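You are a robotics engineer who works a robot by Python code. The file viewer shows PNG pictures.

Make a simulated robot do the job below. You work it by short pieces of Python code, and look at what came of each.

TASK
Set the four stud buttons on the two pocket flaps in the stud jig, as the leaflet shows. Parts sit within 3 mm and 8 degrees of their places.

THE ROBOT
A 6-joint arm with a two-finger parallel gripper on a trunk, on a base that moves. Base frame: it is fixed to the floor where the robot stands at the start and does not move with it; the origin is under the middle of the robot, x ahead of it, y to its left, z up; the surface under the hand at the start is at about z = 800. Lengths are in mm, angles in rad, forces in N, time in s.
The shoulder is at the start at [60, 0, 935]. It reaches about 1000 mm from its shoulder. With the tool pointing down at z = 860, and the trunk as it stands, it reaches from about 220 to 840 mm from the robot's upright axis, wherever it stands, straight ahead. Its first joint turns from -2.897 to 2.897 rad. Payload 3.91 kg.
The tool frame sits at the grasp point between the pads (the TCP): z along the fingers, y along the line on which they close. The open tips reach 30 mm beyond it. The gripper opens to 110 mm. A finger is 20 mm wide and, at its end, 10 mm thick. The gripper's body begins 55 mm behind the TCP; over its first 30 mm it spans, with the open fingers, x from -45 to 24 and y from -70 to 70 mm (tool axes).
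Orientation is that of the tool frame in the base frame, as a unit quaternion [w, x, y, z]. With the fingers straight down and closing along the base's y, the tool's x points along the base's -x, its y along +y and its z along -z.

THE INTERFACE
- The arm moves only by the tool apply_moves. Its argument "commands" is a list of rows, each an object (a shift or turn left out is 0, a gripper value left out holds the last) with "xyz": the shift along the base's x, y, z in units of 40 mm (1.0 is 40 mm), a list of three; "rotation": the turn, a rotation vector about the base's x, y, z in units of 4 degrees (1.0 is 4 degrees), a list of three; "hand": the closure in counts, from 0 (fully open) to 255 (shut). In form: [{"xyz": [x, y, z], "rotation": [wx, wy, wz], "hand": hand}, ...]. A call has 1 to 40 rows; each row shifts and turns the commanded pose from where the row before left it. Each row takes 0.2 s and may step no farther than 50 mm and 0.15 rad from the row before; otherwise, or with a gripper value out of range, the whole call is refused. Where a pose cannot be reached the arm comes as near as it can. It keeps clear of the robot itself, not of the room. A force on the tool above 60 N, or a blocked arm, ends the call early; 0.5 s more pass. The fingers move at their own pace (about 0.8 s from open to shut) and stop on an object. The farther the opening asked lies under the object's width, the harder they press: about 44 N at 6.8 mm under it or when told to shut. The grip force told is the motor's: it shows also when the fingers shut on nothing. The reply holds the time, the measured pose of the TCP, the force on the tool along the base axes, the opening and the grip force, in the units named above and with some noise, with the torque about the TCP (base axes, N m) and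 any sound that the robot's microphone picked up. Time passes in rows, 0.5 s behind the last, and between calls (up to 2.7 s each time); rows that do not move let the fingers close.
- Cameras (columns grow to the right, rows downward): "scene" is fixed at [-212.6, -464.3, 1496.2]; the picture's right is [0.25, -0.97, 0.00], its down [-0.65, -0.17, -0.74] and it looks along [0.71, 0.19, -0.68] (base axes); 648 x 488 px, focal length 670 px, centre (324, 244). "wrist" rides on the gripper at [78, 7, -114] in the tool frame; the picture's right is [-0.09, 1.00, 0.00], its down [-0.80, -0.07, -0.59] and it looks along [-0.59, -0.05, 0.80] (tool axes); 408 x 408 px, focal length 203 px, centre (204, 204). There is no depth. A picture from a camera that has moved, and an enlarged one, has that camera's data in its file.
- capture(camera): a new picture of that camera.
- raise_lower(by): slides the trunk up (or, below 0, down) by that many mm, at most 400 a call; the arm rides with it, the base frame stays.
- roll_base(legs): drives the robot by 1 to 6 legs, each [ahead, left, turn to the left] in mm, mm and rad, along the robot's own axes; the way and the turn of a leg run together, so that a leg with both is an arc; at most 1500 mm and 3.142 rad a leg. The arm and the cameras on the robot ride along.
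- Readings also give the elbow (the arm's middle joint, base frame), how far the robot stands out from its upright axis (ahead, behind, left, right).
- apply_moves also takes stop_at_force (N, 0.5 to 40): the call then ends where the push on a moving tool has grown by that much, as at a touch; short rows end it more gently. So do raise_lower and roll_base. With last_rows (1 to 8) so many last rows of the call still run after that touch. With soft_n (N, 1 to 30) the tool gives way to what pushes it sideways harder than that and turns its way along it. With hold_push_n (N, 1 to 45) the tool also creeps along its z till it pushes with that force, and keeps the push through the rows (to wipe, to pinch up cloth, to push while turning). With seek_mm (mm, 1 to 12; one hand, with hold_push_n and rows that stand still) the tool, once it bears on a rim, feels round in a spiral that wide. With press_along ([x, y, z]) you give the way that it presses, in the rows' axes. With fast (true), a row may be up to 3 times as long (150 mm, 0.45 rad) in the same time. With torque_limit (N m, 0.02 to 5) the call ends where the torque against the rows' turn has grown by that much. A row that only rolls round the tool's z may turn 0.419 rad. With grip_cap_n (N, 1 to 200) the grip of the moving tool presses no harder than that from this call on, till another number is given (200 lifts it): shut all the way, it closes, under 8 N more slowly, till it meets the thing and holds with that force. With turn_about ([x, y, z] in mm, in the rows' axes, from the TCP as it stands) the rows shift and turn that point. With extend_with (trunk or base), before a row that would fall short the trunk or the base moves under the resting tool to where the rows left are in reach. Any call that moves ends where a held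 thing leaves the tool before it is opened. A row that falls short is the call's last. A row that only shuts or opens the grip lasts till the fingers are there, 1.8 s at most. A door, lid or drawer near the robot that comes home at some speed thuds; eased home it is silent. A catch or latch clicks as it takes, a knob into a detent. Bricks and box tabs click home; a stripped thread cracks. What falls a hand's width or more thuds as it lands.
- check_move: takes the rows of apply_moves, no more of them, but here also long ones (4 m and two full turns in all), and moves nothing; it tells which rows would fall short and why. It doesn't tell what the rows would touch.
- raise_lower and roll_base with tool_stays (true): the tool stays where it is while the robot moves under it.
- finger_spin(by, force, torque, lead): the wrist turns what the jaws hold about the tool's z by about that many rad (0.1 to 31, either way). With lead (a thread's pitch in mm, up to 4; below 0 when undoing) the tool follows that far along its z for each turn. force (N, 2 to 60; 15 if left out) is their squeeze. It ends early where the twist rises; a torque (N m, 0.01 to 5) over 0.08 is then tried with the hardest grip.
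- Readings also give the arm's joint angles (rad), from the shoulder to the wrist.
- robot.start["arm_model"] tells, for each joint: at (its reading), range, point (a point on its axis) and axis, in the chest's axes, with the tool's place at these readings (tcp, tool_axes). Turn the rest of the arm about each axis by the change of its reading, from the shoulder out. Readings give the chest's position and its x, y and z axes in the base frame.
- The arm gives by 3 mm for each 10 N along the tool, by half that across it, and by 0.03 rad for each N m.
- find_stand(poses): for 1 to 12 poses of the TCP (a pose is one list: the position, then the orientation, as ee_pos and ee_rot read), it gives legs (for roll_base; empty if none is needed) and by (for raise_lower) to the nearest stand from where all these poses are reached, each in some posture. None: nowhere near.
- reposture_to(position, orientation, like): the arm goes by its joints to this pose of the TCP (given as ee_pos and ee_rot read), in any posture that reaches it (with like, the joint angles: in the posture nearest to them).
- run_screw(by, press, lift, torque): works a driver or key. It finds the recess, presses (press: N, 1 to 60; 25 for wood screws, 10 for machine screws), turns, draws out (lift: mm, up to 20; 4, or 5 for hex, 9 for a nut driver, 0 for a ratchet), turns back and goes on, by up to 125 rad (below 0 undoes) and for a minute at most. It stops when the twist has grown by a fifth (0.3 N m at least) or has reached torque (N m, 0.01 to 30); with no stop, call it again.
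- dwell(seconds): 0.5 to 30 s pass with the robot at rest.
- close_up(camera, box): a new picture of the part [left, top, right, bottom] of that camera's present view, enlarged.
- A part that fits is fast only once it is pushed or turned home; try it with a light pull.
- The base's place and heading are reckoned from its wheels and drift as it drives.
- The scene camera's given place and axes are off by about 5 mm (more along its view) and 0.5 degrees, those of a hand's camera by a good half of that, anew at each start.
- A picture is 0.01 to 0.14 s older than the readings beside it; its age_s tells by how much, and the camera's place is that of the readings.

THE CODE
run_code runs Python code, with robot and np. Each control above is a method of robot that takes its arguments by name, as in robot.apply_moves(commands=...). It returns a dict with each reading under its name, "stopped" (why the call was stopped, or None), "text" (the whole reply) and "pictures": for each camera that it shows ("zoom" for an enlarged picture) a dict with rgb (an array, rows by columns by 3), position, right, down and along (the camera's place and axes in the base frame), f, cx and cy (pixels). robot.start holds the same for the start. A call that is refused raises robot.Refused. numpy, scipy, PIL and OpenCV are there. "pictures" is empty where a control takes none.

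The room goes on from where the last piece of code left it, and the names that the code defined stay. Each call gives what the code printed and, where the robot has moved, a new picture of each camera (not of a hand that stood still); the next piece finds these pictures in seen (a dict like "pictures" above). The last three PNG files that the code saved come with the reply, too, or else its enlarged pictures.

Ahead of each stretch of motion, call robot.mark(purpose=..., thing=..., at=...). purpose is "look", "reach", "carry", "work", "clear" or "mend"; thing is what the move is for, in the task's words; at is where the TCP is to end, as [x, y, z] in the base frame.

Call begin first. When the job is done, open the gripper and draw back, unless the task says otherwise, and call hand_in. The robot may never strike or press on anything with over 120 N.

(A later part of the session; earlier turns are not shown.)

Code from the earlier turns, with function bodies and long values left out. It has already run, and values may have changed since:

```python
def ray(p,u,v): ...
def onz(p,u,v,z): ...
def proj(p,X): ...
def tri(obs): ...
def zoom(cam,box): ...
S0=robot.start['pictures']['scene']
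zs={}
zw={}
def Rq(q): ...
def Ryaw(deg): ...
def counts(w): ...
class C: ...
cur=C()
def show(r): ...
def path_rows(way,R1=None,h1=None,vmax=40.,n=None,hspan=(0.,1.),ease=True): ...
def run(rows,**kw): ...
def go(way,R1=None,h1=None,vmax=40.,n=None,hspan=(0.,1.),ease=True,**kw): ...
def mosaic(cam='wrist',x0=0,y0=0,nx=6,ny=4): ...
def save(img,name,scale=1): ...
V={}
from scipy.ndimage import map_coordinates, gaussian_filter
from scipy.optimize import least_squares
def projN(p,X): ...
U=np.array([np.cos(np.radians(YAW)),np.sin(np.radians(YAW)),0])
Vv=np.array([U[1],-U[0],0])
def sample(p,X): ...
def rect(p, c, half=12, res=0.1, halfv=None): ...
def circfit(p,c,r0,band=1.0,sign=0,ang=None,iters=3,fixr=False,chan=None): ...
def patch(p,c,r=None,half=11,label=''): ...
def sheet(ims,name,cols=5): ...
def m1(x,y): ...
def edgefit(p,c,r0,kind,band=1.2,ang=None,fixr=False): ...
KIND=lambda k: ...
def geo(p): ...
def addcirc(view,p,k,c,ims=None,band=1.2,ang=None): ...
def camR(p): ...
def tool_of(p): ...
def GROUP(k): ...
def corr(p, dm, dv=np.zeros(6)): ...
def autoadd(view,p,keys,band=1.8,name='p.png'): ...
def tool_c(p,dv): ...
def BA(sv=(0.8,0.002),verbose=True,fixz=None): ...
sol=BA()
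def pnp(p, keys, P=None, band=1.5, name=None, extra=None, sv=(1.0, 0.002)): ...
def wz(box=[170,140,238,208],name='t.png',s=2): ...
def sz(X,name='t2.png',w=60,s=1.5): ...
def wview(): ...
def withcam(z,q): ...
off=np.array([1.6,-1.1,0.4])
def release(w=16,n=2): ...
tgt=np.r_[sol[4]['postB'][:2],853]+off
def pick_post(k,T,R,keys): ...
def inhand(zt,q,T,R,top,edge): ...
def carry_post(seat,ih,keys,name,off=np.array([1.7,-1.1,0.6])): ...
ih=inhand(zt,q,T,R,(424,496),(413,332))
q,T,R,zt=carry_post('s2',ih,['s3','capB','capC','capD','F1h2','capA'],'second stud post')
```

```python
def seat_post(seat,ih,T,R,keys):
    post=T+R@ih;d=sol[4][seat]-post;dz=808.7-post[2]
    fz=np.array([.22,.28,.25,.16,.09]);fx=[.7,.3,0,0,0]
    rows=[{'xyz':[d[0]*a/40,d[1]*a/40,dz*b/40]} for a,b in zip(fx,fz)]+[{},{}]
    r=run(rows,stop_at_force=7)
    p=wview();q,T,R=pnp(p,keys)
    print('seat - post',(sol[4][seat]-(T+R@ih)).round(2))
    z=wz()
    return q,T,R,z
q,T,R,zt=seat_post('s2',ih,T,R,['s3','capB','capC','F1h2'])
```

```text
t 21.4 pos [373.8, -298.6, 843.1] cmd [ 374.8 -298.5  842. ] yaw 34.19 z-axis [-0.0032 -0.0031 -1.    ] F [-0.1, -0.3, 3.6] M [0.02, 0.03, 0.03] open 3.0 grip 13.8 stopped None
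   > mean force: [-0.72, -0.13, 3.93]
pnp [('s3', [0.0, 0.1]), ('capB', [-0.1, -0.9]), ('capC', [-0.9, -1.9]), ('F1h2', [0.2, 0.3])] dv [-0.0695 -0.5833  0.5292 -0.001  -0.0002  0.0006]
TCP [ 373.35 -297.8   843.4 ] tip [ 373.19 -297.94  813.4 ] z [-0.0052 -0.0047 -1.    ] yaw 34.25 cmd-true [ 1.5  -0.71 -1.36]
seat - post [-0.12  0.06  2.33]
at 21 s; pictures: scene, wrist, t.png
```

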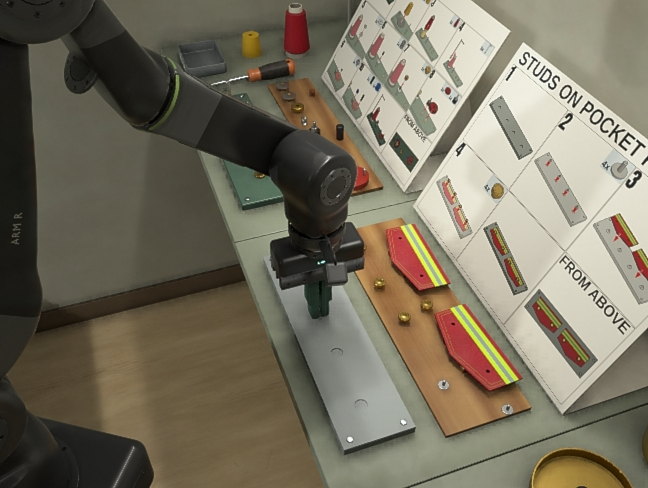

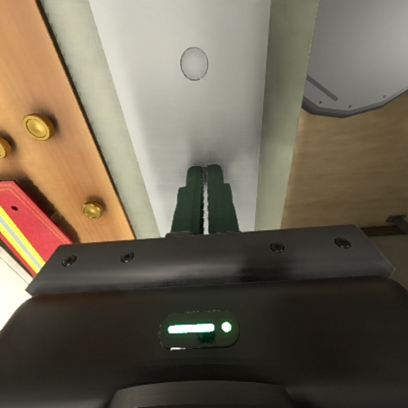

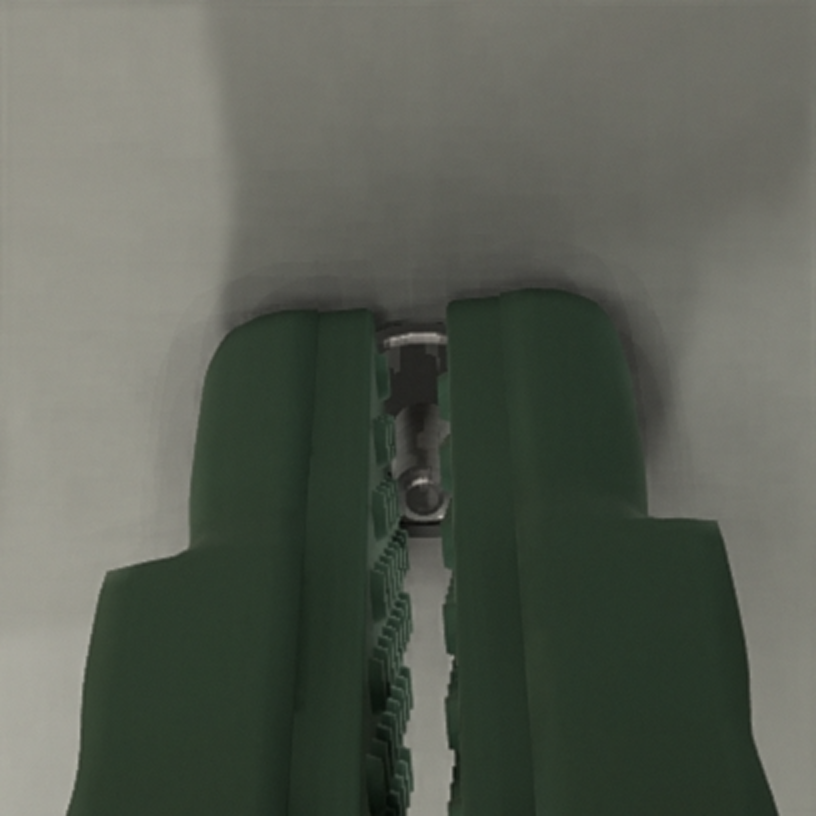

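```python
def next_post(k,prev,name,keys,off=np.array([1.2,-0.5,0.2])):
    robot.mark(purpose='clear',thing=prev,at=(cur.p-off+[0,0,1]).round(1).tolist())
    run([{'xyz':[0,0,1.0/40],'hand':counts(16)},{}])
    robot.mark(purpose='reach',thing=name,at=np.r_[sol[4][k][:2],839.5].round(1).tolist())
    tgt=np.r_[sol[4][k][:2],853]+off
    go([cur.p+[0,0,45],tgt+[0,0,30],tgt],vmax=42)
    p=wview();q,T,R=pnp(p,keys,name='p.png')
    z=wz()
    return q,T,R,z
q,T,R,zt=next_post('postC','second stud post','third stud post',['s4','postB','postC','postD','F2h2'][0:1]+['postC','postD','F2h2'])
zt2=sz(sol[4]['s2'])
```

```text
t 22.1 pos [374.2, -298.4, 841.8] cmd [ 374.8 -298.5  843. ] yaw 34.19 z-axis [ 0.0044 -0.0007 -1.    ] F [0.8, -0.1, 0.2] M [0.02, 0.01, 0.02] open 16.1 grip 0.0 stopped None
t 24.5 pos [299.1, -478.9, 851.8] cmd [ 301.7 -478.6  853.2] yaw 34.19 z-axis [ 0.0057  0.0018 -1.    ] F [-0.2, -0.1, -0.2] M [0.0, 0.0, 0.03] open 16.1 grip 0.0 stopped None
pnp [('s4', [-0.1, -0.0]), ('postC', [0.0, -0.2]), ('postD', [0.1, -0.1]), ('F2h2', [-0.1, 0.4])] dv [ 0.3571  0.2687  0.2372 -0.0008 -0.0009  0.    ]
TCP [ 300.3  -478.83  853.76] tip [ 300.42 -478.86  823.76] z [ 0.0038 -0.001  -1.    ] yaw 34.25 cmd-true [ 1.44  0.24 -0.56]
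at 25 s; pictures: scene, wrist, p.png, t.png, t2.png
```

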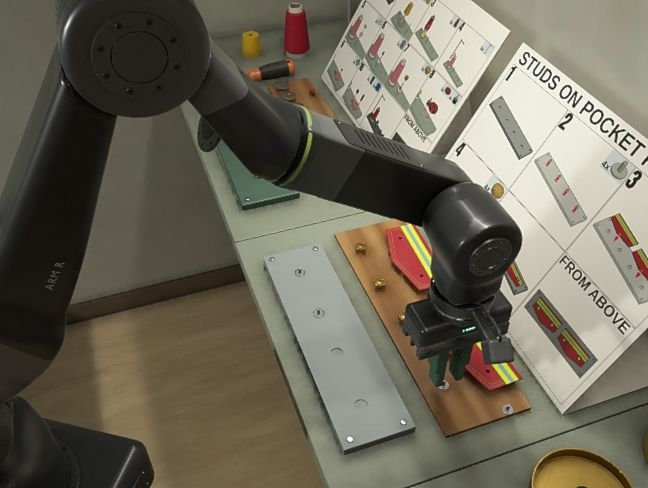

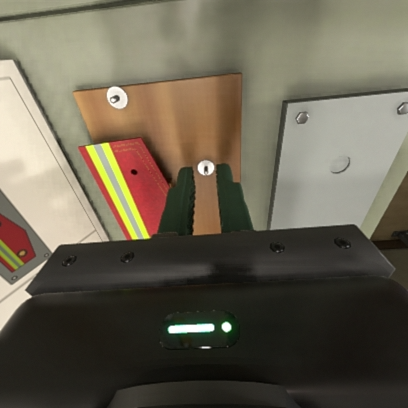

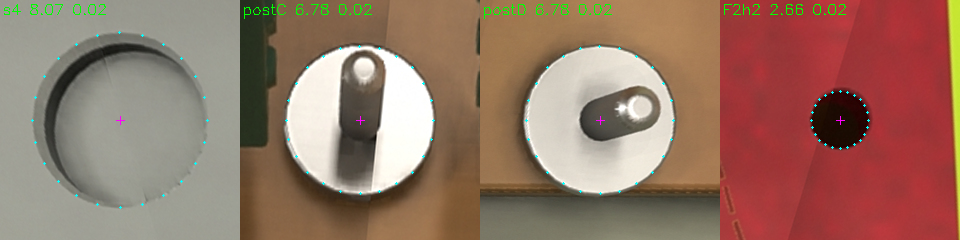

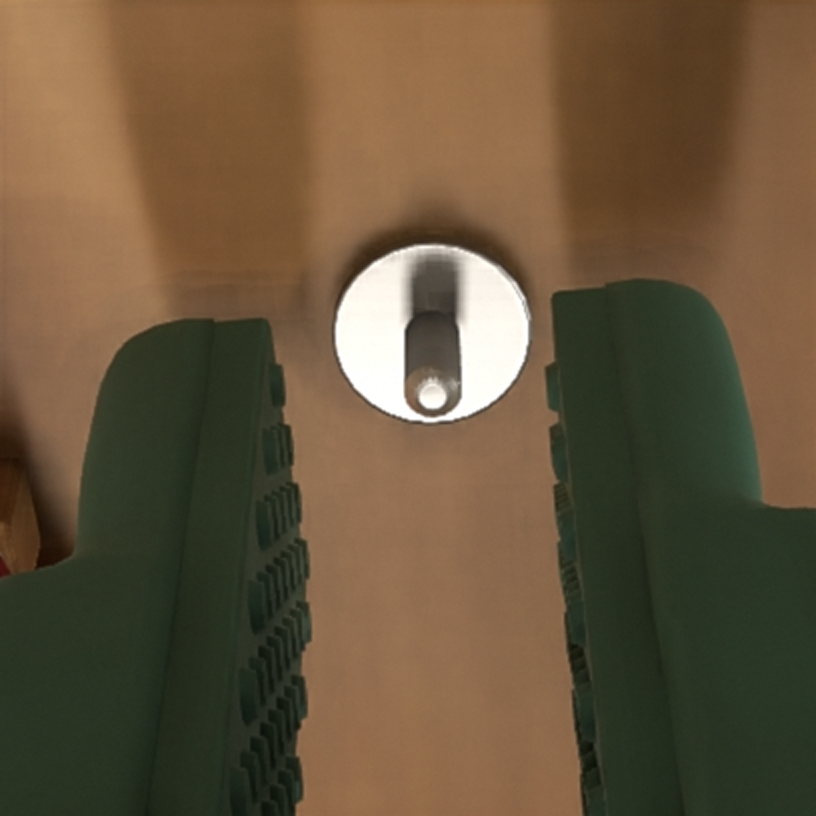

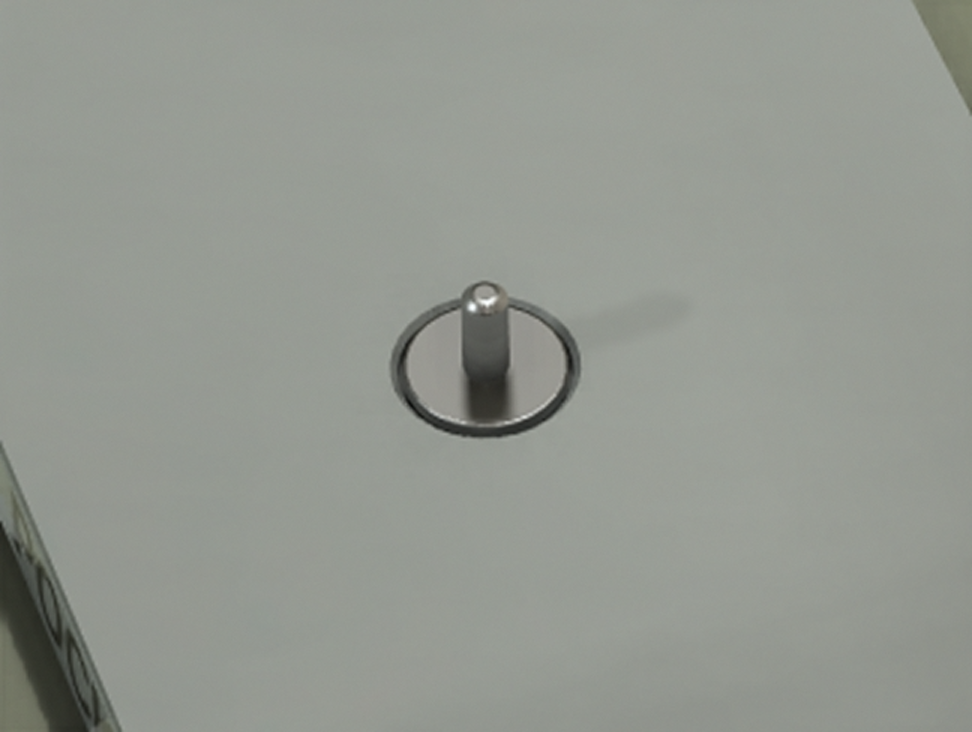

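```python
q,T,R,zt=pick_post('postC',T,R,['s4','postD','F2h2'])
```

```text
t 26.6 pos [301.3, -478.7, 840.0] cmd [ 301.9 -477.8  838.9] yaw 34.30 z-axis [ 0.0026  0.005  -1.    ] F [-0.2, -0.4, -0.1] M [-0.01, -0.03, 0.01] open 3.0 grip 16.1 stopped None
pnp [('s4', [-0.1, -0.1]), ('postD', [0.2, -0.2]), ('F2h2', [-0.2, 0.3])] dv [ 0.425   0.2359 -0.2897 -0.0006 -0.0013 -0.0014]
TCP [ 300.06 -477.03  839.69] tip [ 300.09 -476.94  809.69] z [ 0.0011  0.0028 -1.    ] yaw 34.25 cmd-true [ 1.81 -0.79 -0.75]
at 27 s; pictures: scene, wrist, t.png
```

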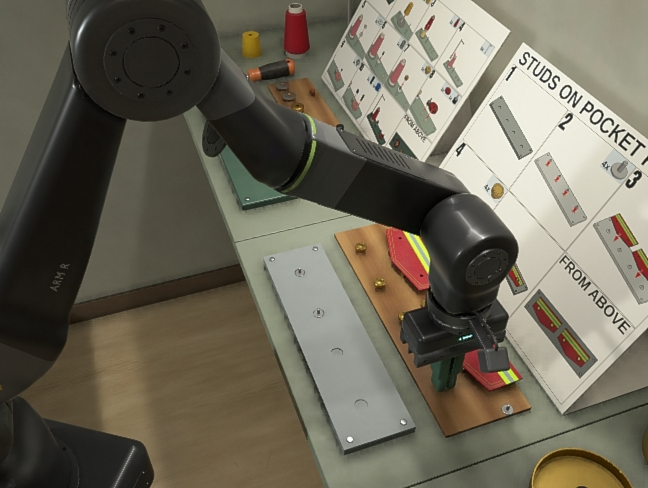

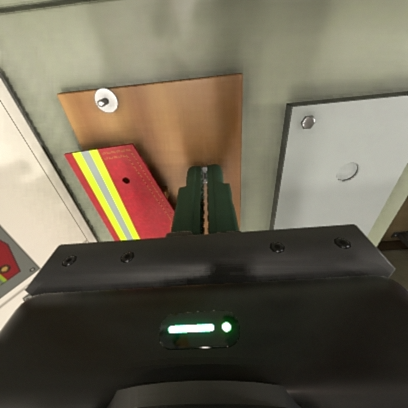

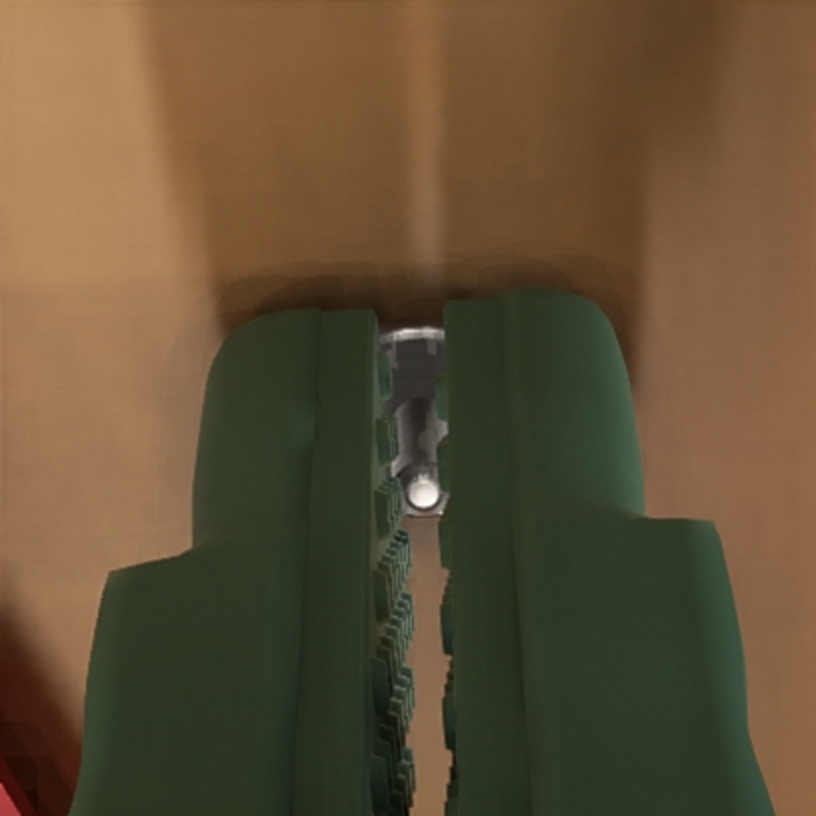

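```python
ih=inhand(zt,q,T,R,(423,492),(412,327));print(ih)
q,T,R,zt=carry_post('s3',ih,['s4','capC','capD','F2h1'],'third stud post',off=np.array([1.6,-0.7,-0.4]))
```

```text
pin top [ 0.17 -0.11 23.32] edge [ 7.18 -0.11 32.  ]
[ 0.17580831 -0.1        33.90360907]
t 28.6 pos [313.7, -337.7, 848.0] cmd [ 315.4 -338.8  848.8] yaw 34.19 z-axis [ 0.0026  0.005  -1.    ] F [-1.1, -1.1, 0.2] M [0.0, 0.0, -0.02] open 3.0 grip 17.2 stopped None
pnp [('s4', [0.0, 0.0]), ('capC', [-0.5, -0.6]), ('capD', [0.2, 0.4])] dv [-0.2357  0.196  -0.0717  0.0001  0.     -0.0009]
TCP [ 313.51 -338.34  849.11] tip [ 313.49 -338.16  819.11] z [-0.0007  0.0059 -1.    ] yaw 34.24 cmd-true [ 1.88 -0.45 -0.31]
seat - post [ 0.3   0.05 -3.38]
at 29 s; pictures: scene, wrist, p.png, t.png
```

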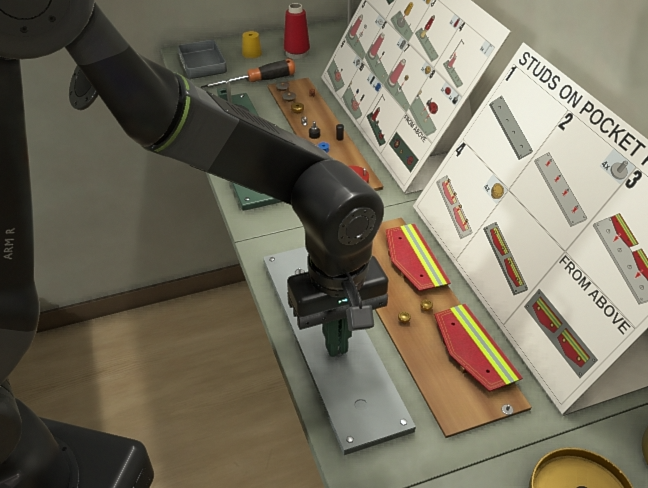

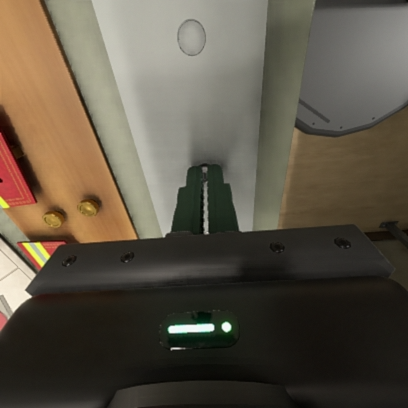

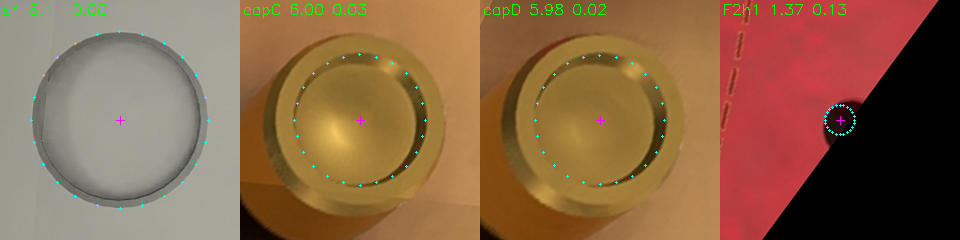

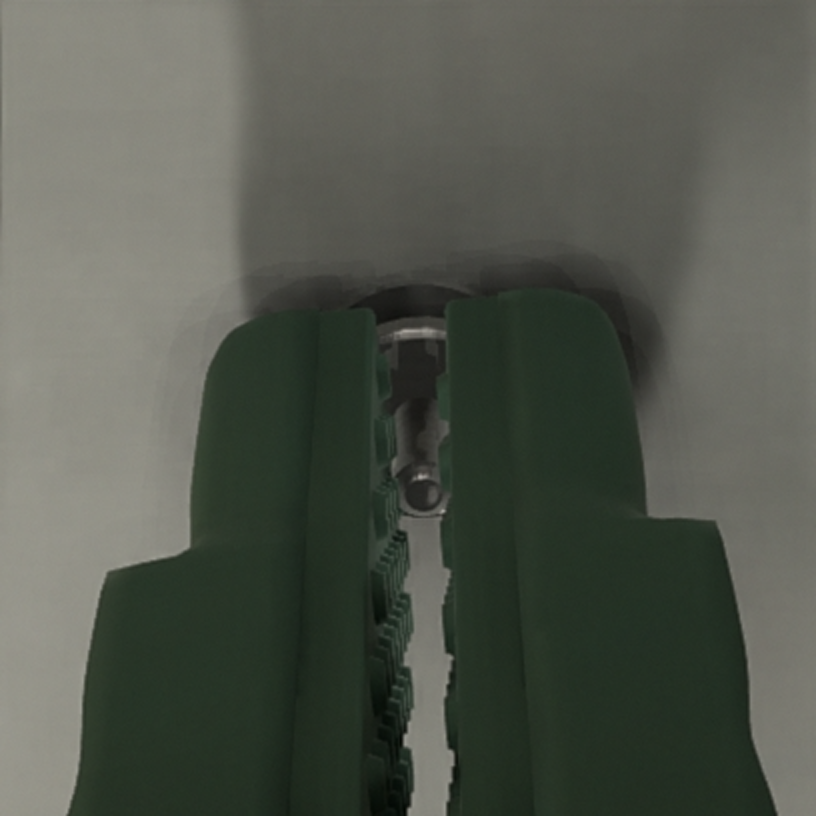

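```python
q,T,R,zt=seat_post('s3',ih,T,R,['s4','capC','capD'])
```

```text
t 30.2 pos [314.1, -338.4, 842.8] cmd [ 315.7 -338.7  842.3] yaw 34.30 z-axis [ 0.0026  0.005  -1.    ] F [-0.8, -0.6, 1.7] M [0.0, 0.03, 0.01] open 3.0 grip 17.0 stopped None
   > mean force: [-0.69, -0.33, 2.02]
pnp [('s4', [0.0, 0.0]), ('capC', [-0.4, -0.4]), ('capD', [0.4, 0.3])] dv [ 0.7821  0.2067 -0.3858  0.0002 -0.0002  0.0001]
TCP [ 313.86 -338.26  843.27] tip [ 313.83 -338.15  813.27] z [-0.0012  0.0036 -1.    ] yaw 34.25 cmd-true [ 1.83 -0.46 -0.98]
seat - post [-0.03  0.06  2.45]
at 30 s; pictures: scene, wrist, t.png
```

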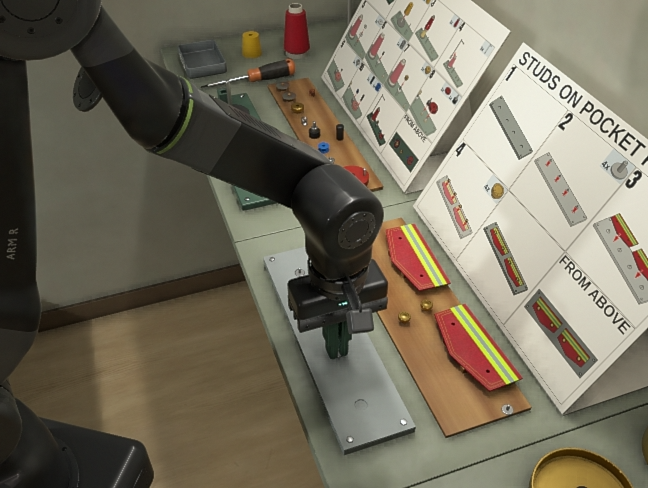

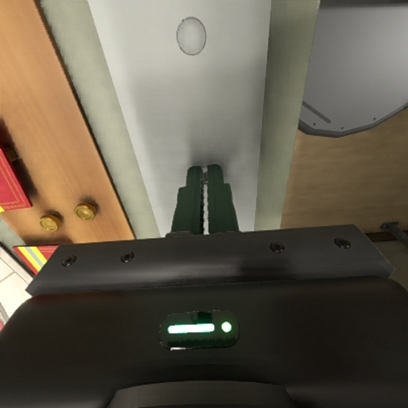

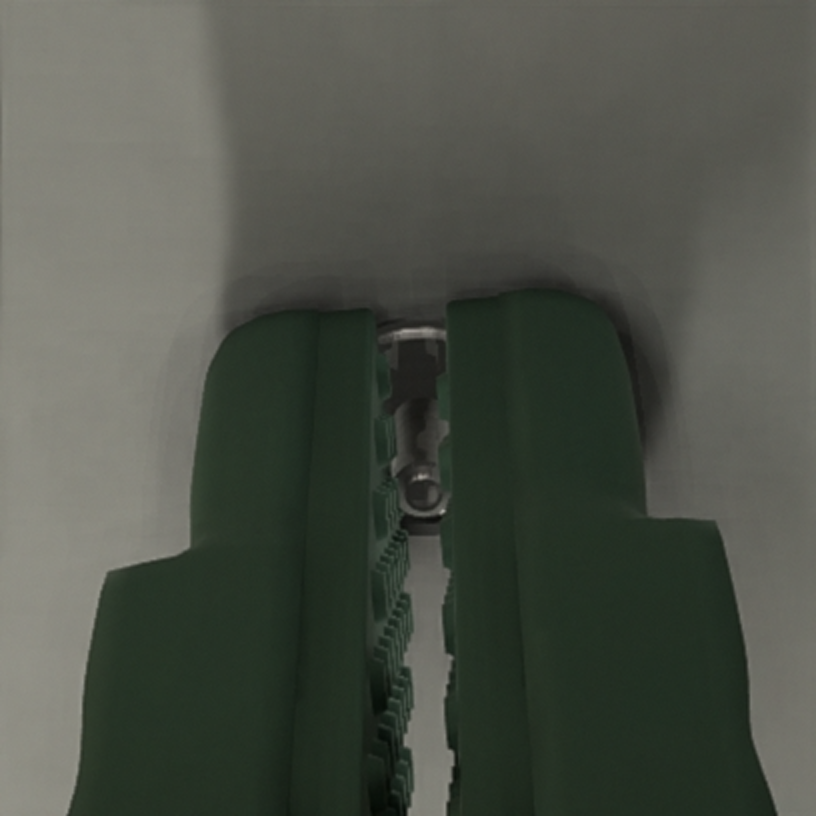

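```python
Sc=corr(S0,sol[0])
a=onz(Sc,414,204,801);b=onz(Sc,563,414,801)
print('bottom',a@U,a@Vv,b@U,b@Vv)
o,d=ray(Sc,523,43);X=o+d*((a-o)@U)/(d@U);print('top',X@U,X@Vv,X[2],'lean',np.degrees(np.arctan2((X-a)@Vv,X[2]-a[2])))
for F in ['F1','F2']:
    P=sol[4];h1,h2=P[F+'h1'],P[F+'h2'];c=(h1+h2)/2;e=(h1-h2)/np.linalg.norm(h1-h2);n=np.array([e[1],-e[0],0])
    print(F,c.round(2),'yaw',np.degrees(np.arctan2(e[1],e[0])).round(2),'len',np.linalg.norm(h1-h2).round(2),{k:(round((P[F+k]-c)@e,1),round((P[F+k]-c)@n,1)) for k in 'abcde'},'v',c@Vv)
e=P['s1']-P['s4'];print(np.degrees(np.arctan2(e[1],e[0])),np.linalg.norm(P['s1']-P['s2']),np.linalg.norm(P['s3']-P['s4']))
```

```text
bottom 321.15314129785463 687.9207898285183 -105.46935227704063 682.6324757451872
top 321.1531412978546 838.0600366099968 1058.210715728448 lean 30.272998590462887
F1 [ 509.47 -402.33  817.98] yaw 31.15 len 83.89 {'a': (np.float64(67.3), np.float64(-13.8)), 'b': (np.float64(67.6), np.float64(33.7)), 'c': (np.float64(-67.7), np.float64(33.5)), 'd': (np.float64(-67.5), np.float64(-14.2)), 'e': (np.float64(1.2), np.float64(-29.6))} v 619.8014152705151
F2 [ 360.21 -503.44  818.08] yaw 37.12 len 83.91 {'a': (np.float64(67.2), np.float64(-14.4)), 'b': (np.float64(67.4), np.float64(33.9)), 'c': (np.float64(-67.5), np.float64(33.7)), 'd': (np.float64(-67.2), np.float64(-14.0)), 'e': (np.float64(0.2), np.float64(-30.1))} v 618.9022408267069
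34.12026820294227 83.91959966179783 83.92014996233766
at 30 s; pictures: none, as the robot has not moved
```

```python
q,T,R,zt=next_post('postD','third stud post','fourth stud post',['postD','F2h2','s4'],off=np.array([1.4,-0.2,-0.5]))
zt2=sz(sol[4]['s3'])
```

```text
t 31.0 pos [314.3, -338.3, 843.1] cmd [ 315.7 -338.7  843.3] yaw 34.30 z-axis [ 0.0026  0.005  -1.    ] F [0.4, -0.2, 0.1] M [0.01, 0.0, -0.01] open 16.2 grip 0.1 stopped None
t 33.4 pos [282.4, -556.5, 851.9] cmd [ 285.3 -557.1  852.5] yaw 34.30 z-axis [ 0.0021  0.0069 -1.    ] F [0.8, -0.1, 0.0] M [-0.03, -0.03, 0.01] open 16.2 grip 0.1 stopped None
pnp [('postD', [-0.0, -0.2]), ('F2h2', [0.0, 0.3]), ('s4', [-0.1, -0.1])] dv [ 0.294  -0.3858  0.1543 -0.0014 -0.0012  0.0003]
TCP [ 283.02 -556.23  852.89] tip [ 283.   -556.08  822.89] z [-0.0007  0.0048 -1.    ] yaw 34.25 cmd-true [ 2.25 -0.88 -0.39]
at 33 s; pictures: scene, wrist, p.png, t.png, t2.png
```

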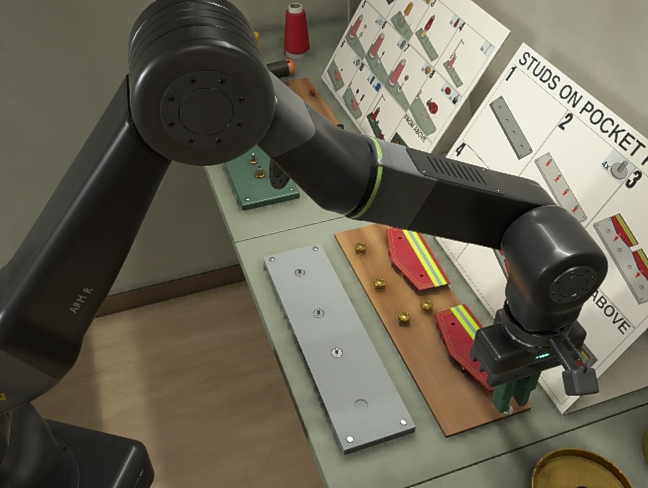

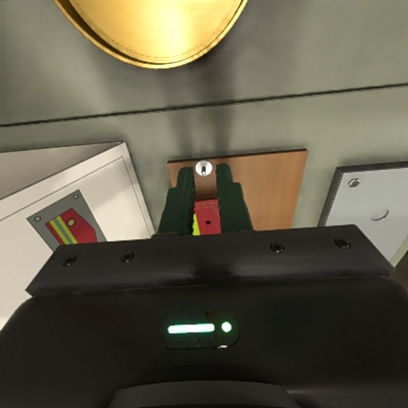

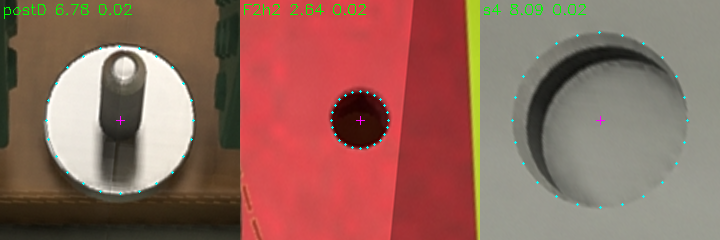

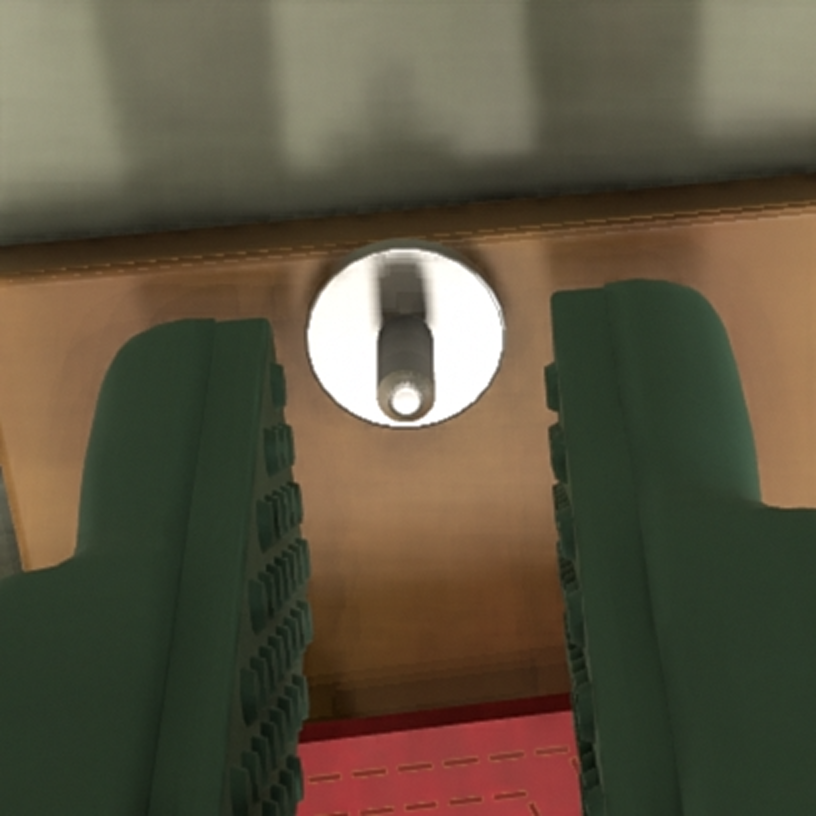

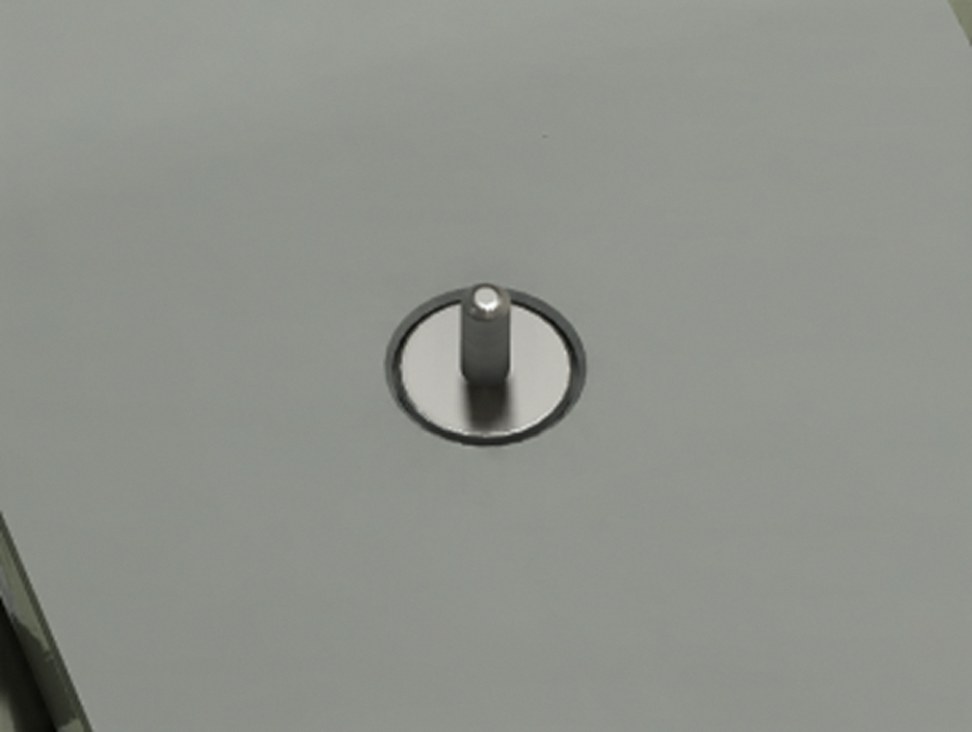

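```python
q,T,R,zt=pick_post('postD',T,R,['s4','F2h2'])
```

```text
t 35.4 pos [285.2, -558.2, 838.5] cmd [ 286.1 -557.9  839.1] yaw 34.30 z-axis [ 0.0007  0.0044 -1.    ] F [0.3, -0.1, -1.0] M [0.02, 0.02, -0.01] open 2.6 grip 44.2 stopped None
pnp [('s4', [-0.0, -0.0])] dv [-0.0159 -0.1072 -0.1697 -0.0002  0.      0.    ]
TCP [ 284.65 -556.76  838.42] tip [ 284.63 -556.66  808.42] z [-0.0007  0.0034 -1.    ] yaw 34.20 cmd-true [ 1.49 -1.16  0.7 ]
at 35 s; pictures: scene, wrist, t.png
```

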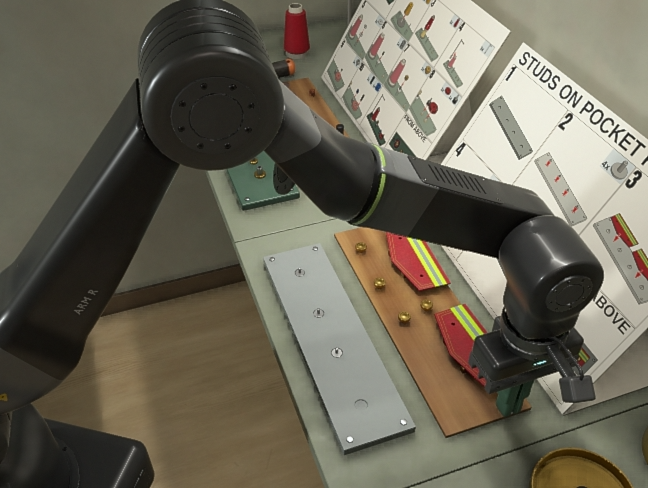

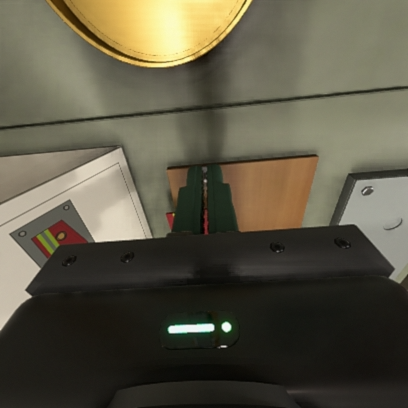

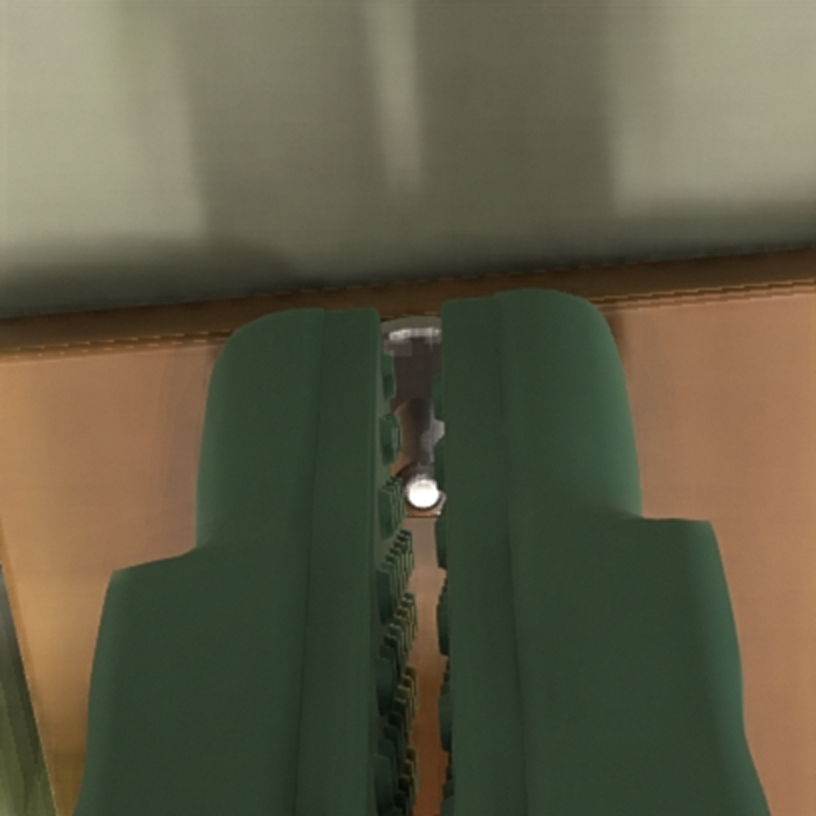

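```python
def linefit(p,A,d,s0,s1,band=1.5):
    n=np.array([d[1],-d[0],0]);ss=np.arange(s0,s1,0.5);tt=np.arange(-band,band,0.02)
    I=gaussian_filter(sample(p,A+ss[:,None,None]*d+tt[None,:,None]*n).astype(float),(1,3,0))
    G=np.linalg.norm(np.gradient(I,axis=1),axis=2);t=tt[G[:,3:-3].argmax(1)+3]
    s=least_squares(lambda x:x[0]+x[1]*ss-t,[np.median(t),0],loss='cauchy',f_scale=0.05)
    return A+s.x[0]*n,d+s.x[1]*n,float(np.median(np.abs(s.fun)))
def cornerfit(p,X,d1,d2,band=1.5,L=22):
    a,da,e1=linefit(p,X,d1,2,L,band);b,db,e2=linefit(p,X,d2,2,L,band)
    t=np.linalg.solve(np.stack([da[:2],-db[:2]],1),(b-a)[:2])
    return a+t[0]*da,max(e1,e2)
JU=np.array([np.cos(np.radians(34.12)),np.sin(np.radians(34.12)),0]);JV=np.array([JU[1],-JU[0],0])
CD={'cA':(-JU,JV),'cB':(-JU,-JV),'cC':(JU,-JV),'cD':(JU,JV)}
_edgefit=edgefit
def edgefit(p,c,r0,kind,band=1.2,ang=None,fixr=False):
    if isinstance(kind,tuple):
        X,e=cornerfit(p,np.array(c,float),*kind,band=band);return X,r0,e
    return _edgefit(p,c,r0,kind,band,ang,fixr)
_KIND=KIND
KIND=lambda k:(CD[k],0.5) if k in CD else _KIND(k)
jc=(sol[4]['s1']+sol[4]['s4'])/2
def rel(X): return ((X-jc)@JU).round(2),((X-jc)@JV).round(2)
for k in CD: print(k,rel(sol[4][k]))
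q8,_,_=pnp(V['w8'],['s4','s3','postB','postC','F2h1','F2h2'])
X,e=cornerfit(q8,sol[4]['cC'],*CD['cC']);print('cC w8',rel(X),e)
for k,z in [('cC',zs['j3']),('cD',zs['j3']),('cA',zs['j1']),('cB',zs['j1'])]:
    X,e=cornerfit(corr(z,sol[0]),sol[4][k],*CD[k],L=15);print(k,'scene',rel(X),e)
for k,z in [('cC',zw['j3']),('cD',zw['j3']),('cA',zw['j1']),('cB',zw['j1'])]:
    X,e=cornerfit(corr(z,sol[1],sol[2]['w0']),sol[4][k],*CD[k],L=15);print(k,'w0',rel(X),e)
```

```text
cA (np.float64(169.82), np.float64(-40.85))
cB (np.float64(169.5), np.float64(48.59))
cC (np.float64(-169.8), np.float64(48.78))
cD (np.float64(-169.78), np.float64(-40.9))
pnp [('s4', [-0.1, 0.1]), ('s3', [-0.0, -0.1]), ('postB', [0.2, -0.2]), ('postC', [0.2, -0.2]), ('F2h1', [-0.1, 0.2]), ('F2h2', [-0.2, 0.2])] dv [ 0.5378  0.2744  0.8231 -0.0024 -0.0016  0.0003]
TCP [ 328.6  -452.27  853.24] tip [ 328.56 -452.34  823.24] z [-0.0013 -0.0024 -1.    ] yaw 34.26 cmd-true [ -42.46 -105.65  -14.13]
cC w8 (np.float64(-169.85), np.float64(48.98)) 0.002951249474717029
cC scene (np.float64(-169.85), np.float64(48.98)) 0.008678244818873474
cD scene (np.float64(-169.86), np.float64(-40.96)) 0.007832395945466461
cA scene (np.float64(169.82), np.float64(-40.99)) 0.019999999999997686
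cB scene (np.float64(169.81), np.float64(48.93)) 0.01526302844788463
cC w0 (np.float64(-169.89), np.float64(48.99)) 0.012099624236181807
cD w0 (np.float64(-169.9), np.float64(-41.04)) 0.008997196379558453
cA w0 (np.float64(169.9), np.float64(-40.92)) 0.020802920731667326
cB w0 (np.float64(169.82), np.float64(48.96)) 0.024424648629340823
at 35 s; pictures: none, as the robot has not moved
```

```python
for k,(a,b) in {'cA':(169.85,-40.98),'cB':(169.83,48.96),'cC':(-169.86,48.98),'cD':(-169.87,-41.0)}.items(): sol[4][k]=jc+a*JU+b*JV
ih=np.array([0.17,-0.1,33.8])
q,T,R,zt=carry_post('s4',ih,['cC','cD'],'fourth stud post',off=np.array([1.8,-0.5,-0.3]))
```

```text
t 37.8 pos [244.1, -385.2, 847.6] cmd [ 246.1 -385.6  848.8] yaw 34.30 z-axis [ 0.0007  0.0044 -1.    ] F [0.0, 0.1, -0.2] M [0.04, 0.0, -0.02] open 2.5 grip 15.4 stopped None
pnp [('cC', [-0.0, 0.1]), ('cD', [-0.0, -0.1])] dv [ 0.3727 -0.267   0.149  -0.0003 -0.0003  0.0008]
TCP [ 244.04 -384.72  849.05] tip [ 243.99 -384.56  819.05] z [-0.0016  0.0055 -1.    ] yaw 34.34 cmd-true [ 2.06 -0.92 -0.25]
seat - post [ 0.31 -0.61 -3.42]
at 38 s; pictures: scene, wrist, p.png, t.png
```

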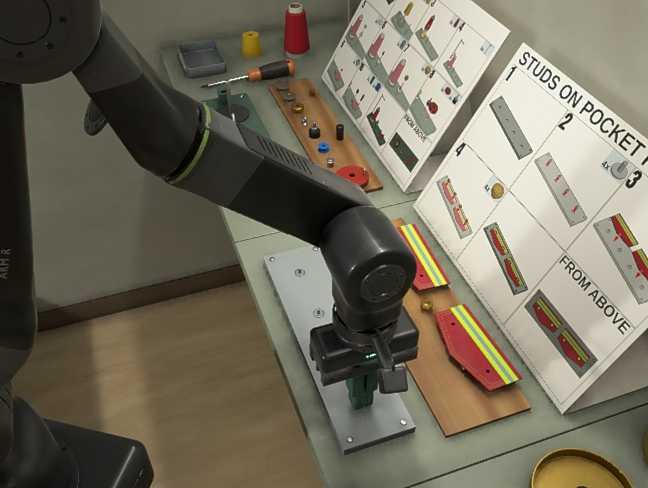

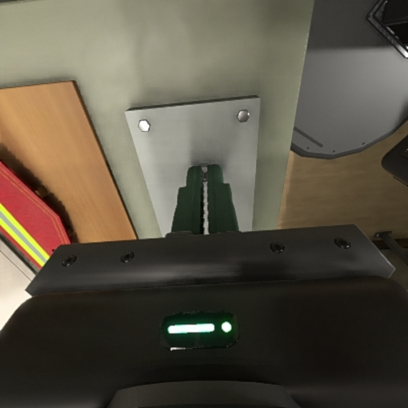

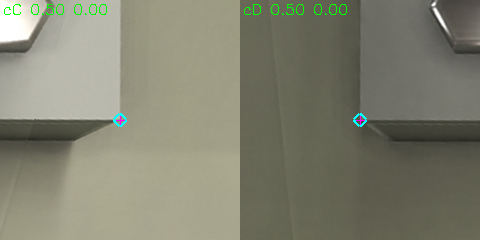

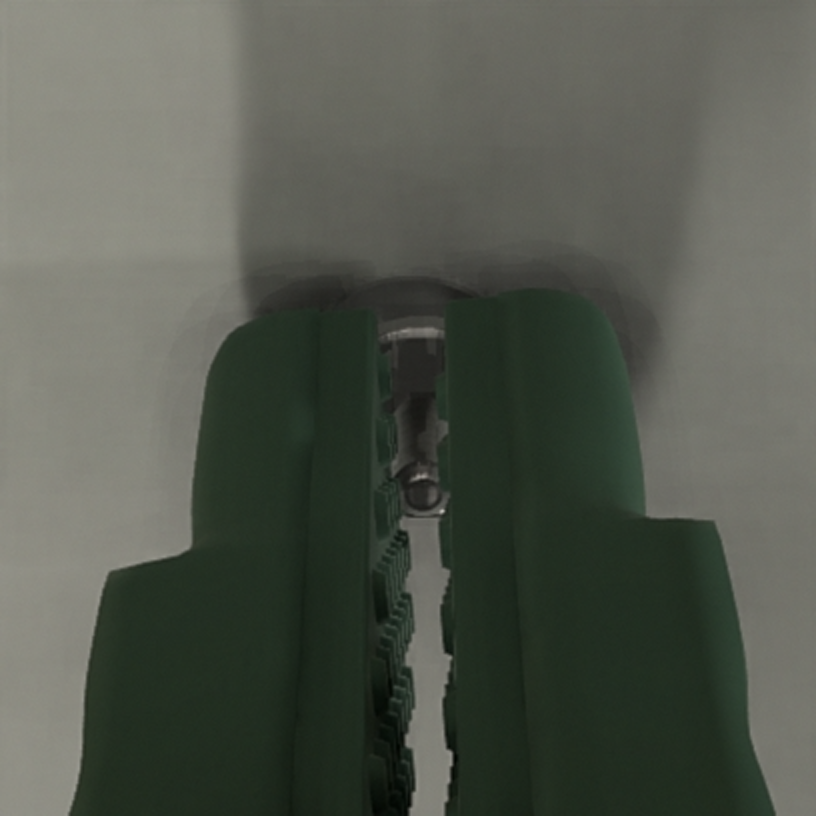

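```python
q,T,R,zt=seat_post('s4',ih-[0.15,0,0],T,R,['cC','cD'])
```

```text
t 40.5 pos [245.2, -385.9, 842.6] cmd [ 246.3 -386.3  842.3] yaw 34.30 z-axis [ 0.0007  0.0044 -1.    ] F [-0.2, 0.9, -0.9] M [-0.03, 0.0, -0.02] open 2.5 grip 15.3 stopped stopped in row 7: the force on the tool changed by as much as was asked; the commanded pose now lies on the row's line, as far along as the tool got
   > mean force: [0.44, 1.06, 1.37]
   > stopped in row 7: the force on the tool changed by as much as was asked; the commanded pose now lies on the row's line, as far along as the tool got
pnp [('cC', [-0.0, 0.1]), ('cD', [0.0, -0.1])] dv [-0.3478 -0.7888  0.5618 -0.0006 -0.      0.0011]
TCP [ 244.7  -385.54  842.98] tip [ 244.67 -385.39  812.98] z [-0.001   0.0048 -1.    ] yaw 34.32 cmd-true [ 1.59 -0.8  -0.73]
seat - post [-0.49  0.14  2.65]
at 41 s; pictures: scene, wrist, t.png
```

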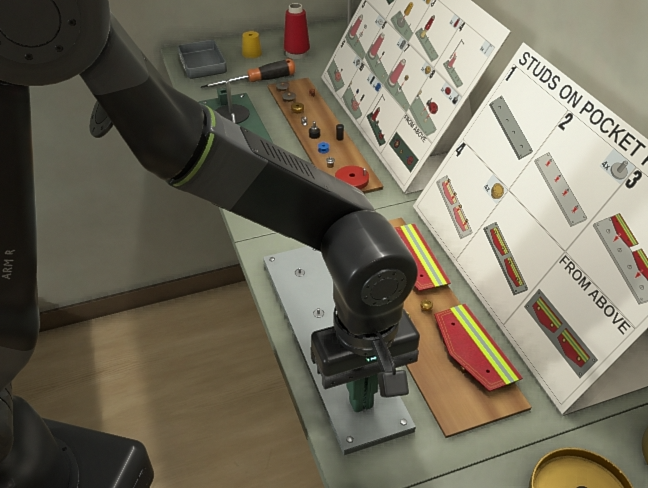

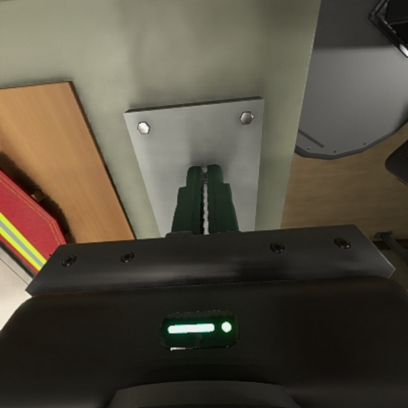

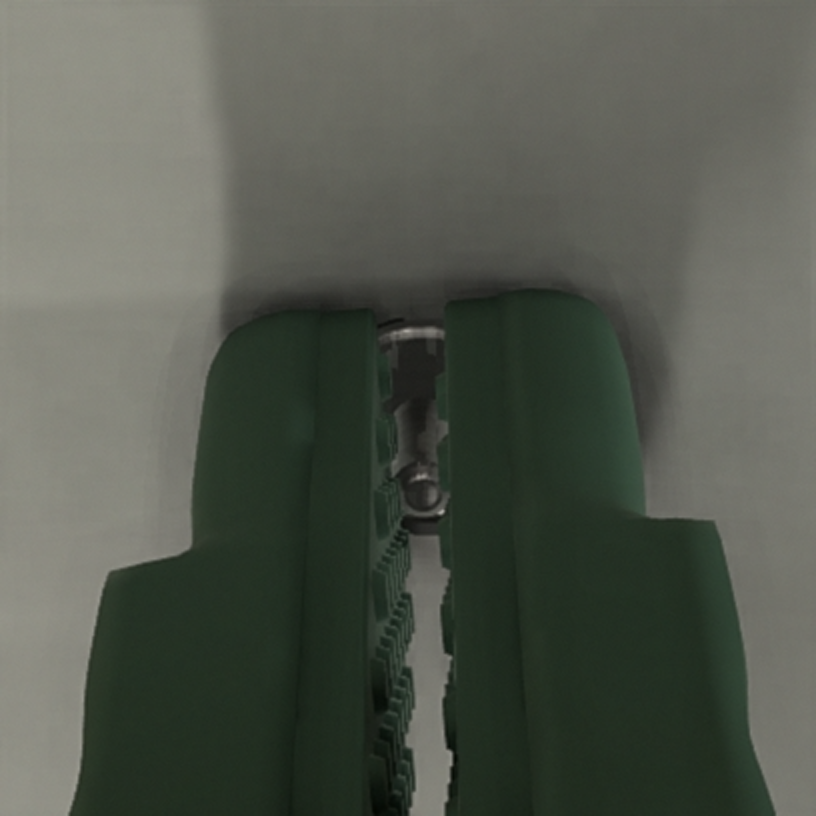

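```python
def flap_frame(F):
    P=sol[4];h1,h2=P[F+'h1'],P[F+'h2'];c=(h1+h2)/2;e=(h1-h2)/np.linalg.norm(h1-h2);n=np.array([e[1],-e[0],0])
    return c,e,n,np.degrees(np.arctan2(e[1],e[0]))
off=np.array([1.7,-0.6,-0.3])
c,e,n,yw=flap_frame('F2');g=c+2*n
robot.mark(purpose='clear',thing='fourth stud post',at=[244.5,-385.4,844])
run([{'xyz':[0,0,0.8/40],'hand':counts(16)},{}])
robot.mark(purpose='reach',thing='near pocket flap',at=[round(g[0],1),round(g[1],1),843.7])
tgt=np.r_[g[:2],860]+off
r=go([cur.p+[0,0,45],tgt+[0,0,25],tgt],Ryaw(yw+0.15),counts(80),vmax=40,hspan=(0.2,0.7))
V['f2a']=wview();q,T,R=pnp(V['f2a'],['F2h1','F2h2','s4','s3'][:2],name='p.png')
save(V['f2a']['rgb'][:1500,400:2100],'t.png',0.7)
zt2=sz(sol[4]['s4'])
```

```text
t 41.5 pos [245.2, -385.8, 843.1] cmd [ 246.3 -386.3  843.1] yaw 34.30 z-axis [ 0.0001  0.0063 -1.    ] F [0.0, 0.2, 0.1] M [0.0, 0.03, -0.01] open 15.8 grip 0.0 stopped None
t 43.8 pos [362.3, -505.1, 860.1] cmd [ 363.1 -505.6  859.7] yaw 36.83 z-axis [-0.0051  0.0025 -1.    ] F [-0.1, 0.2, -0.6] M [-0.01, 0.02, 0.02] open 79.8 grip 0.0 stopped None
pnp [('F2h1', [0.1, -0.0]), ('F2h2', [-0.1, 0.0])] dv [ 0.5193 -0.401   0.1106 -0.0002 -0.0003  0.0004]
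TCP [ 361.63 -504.91  859.75] tip [ 361.51 -504.84  829.75] z [-0.0039  0.0022 -1.    ] yaw 37.08 cmd-true [ 1.48 -0.73 -0.05]
at 44 s; pictures: scene, wrist, p.png, t.png, t2.png
```

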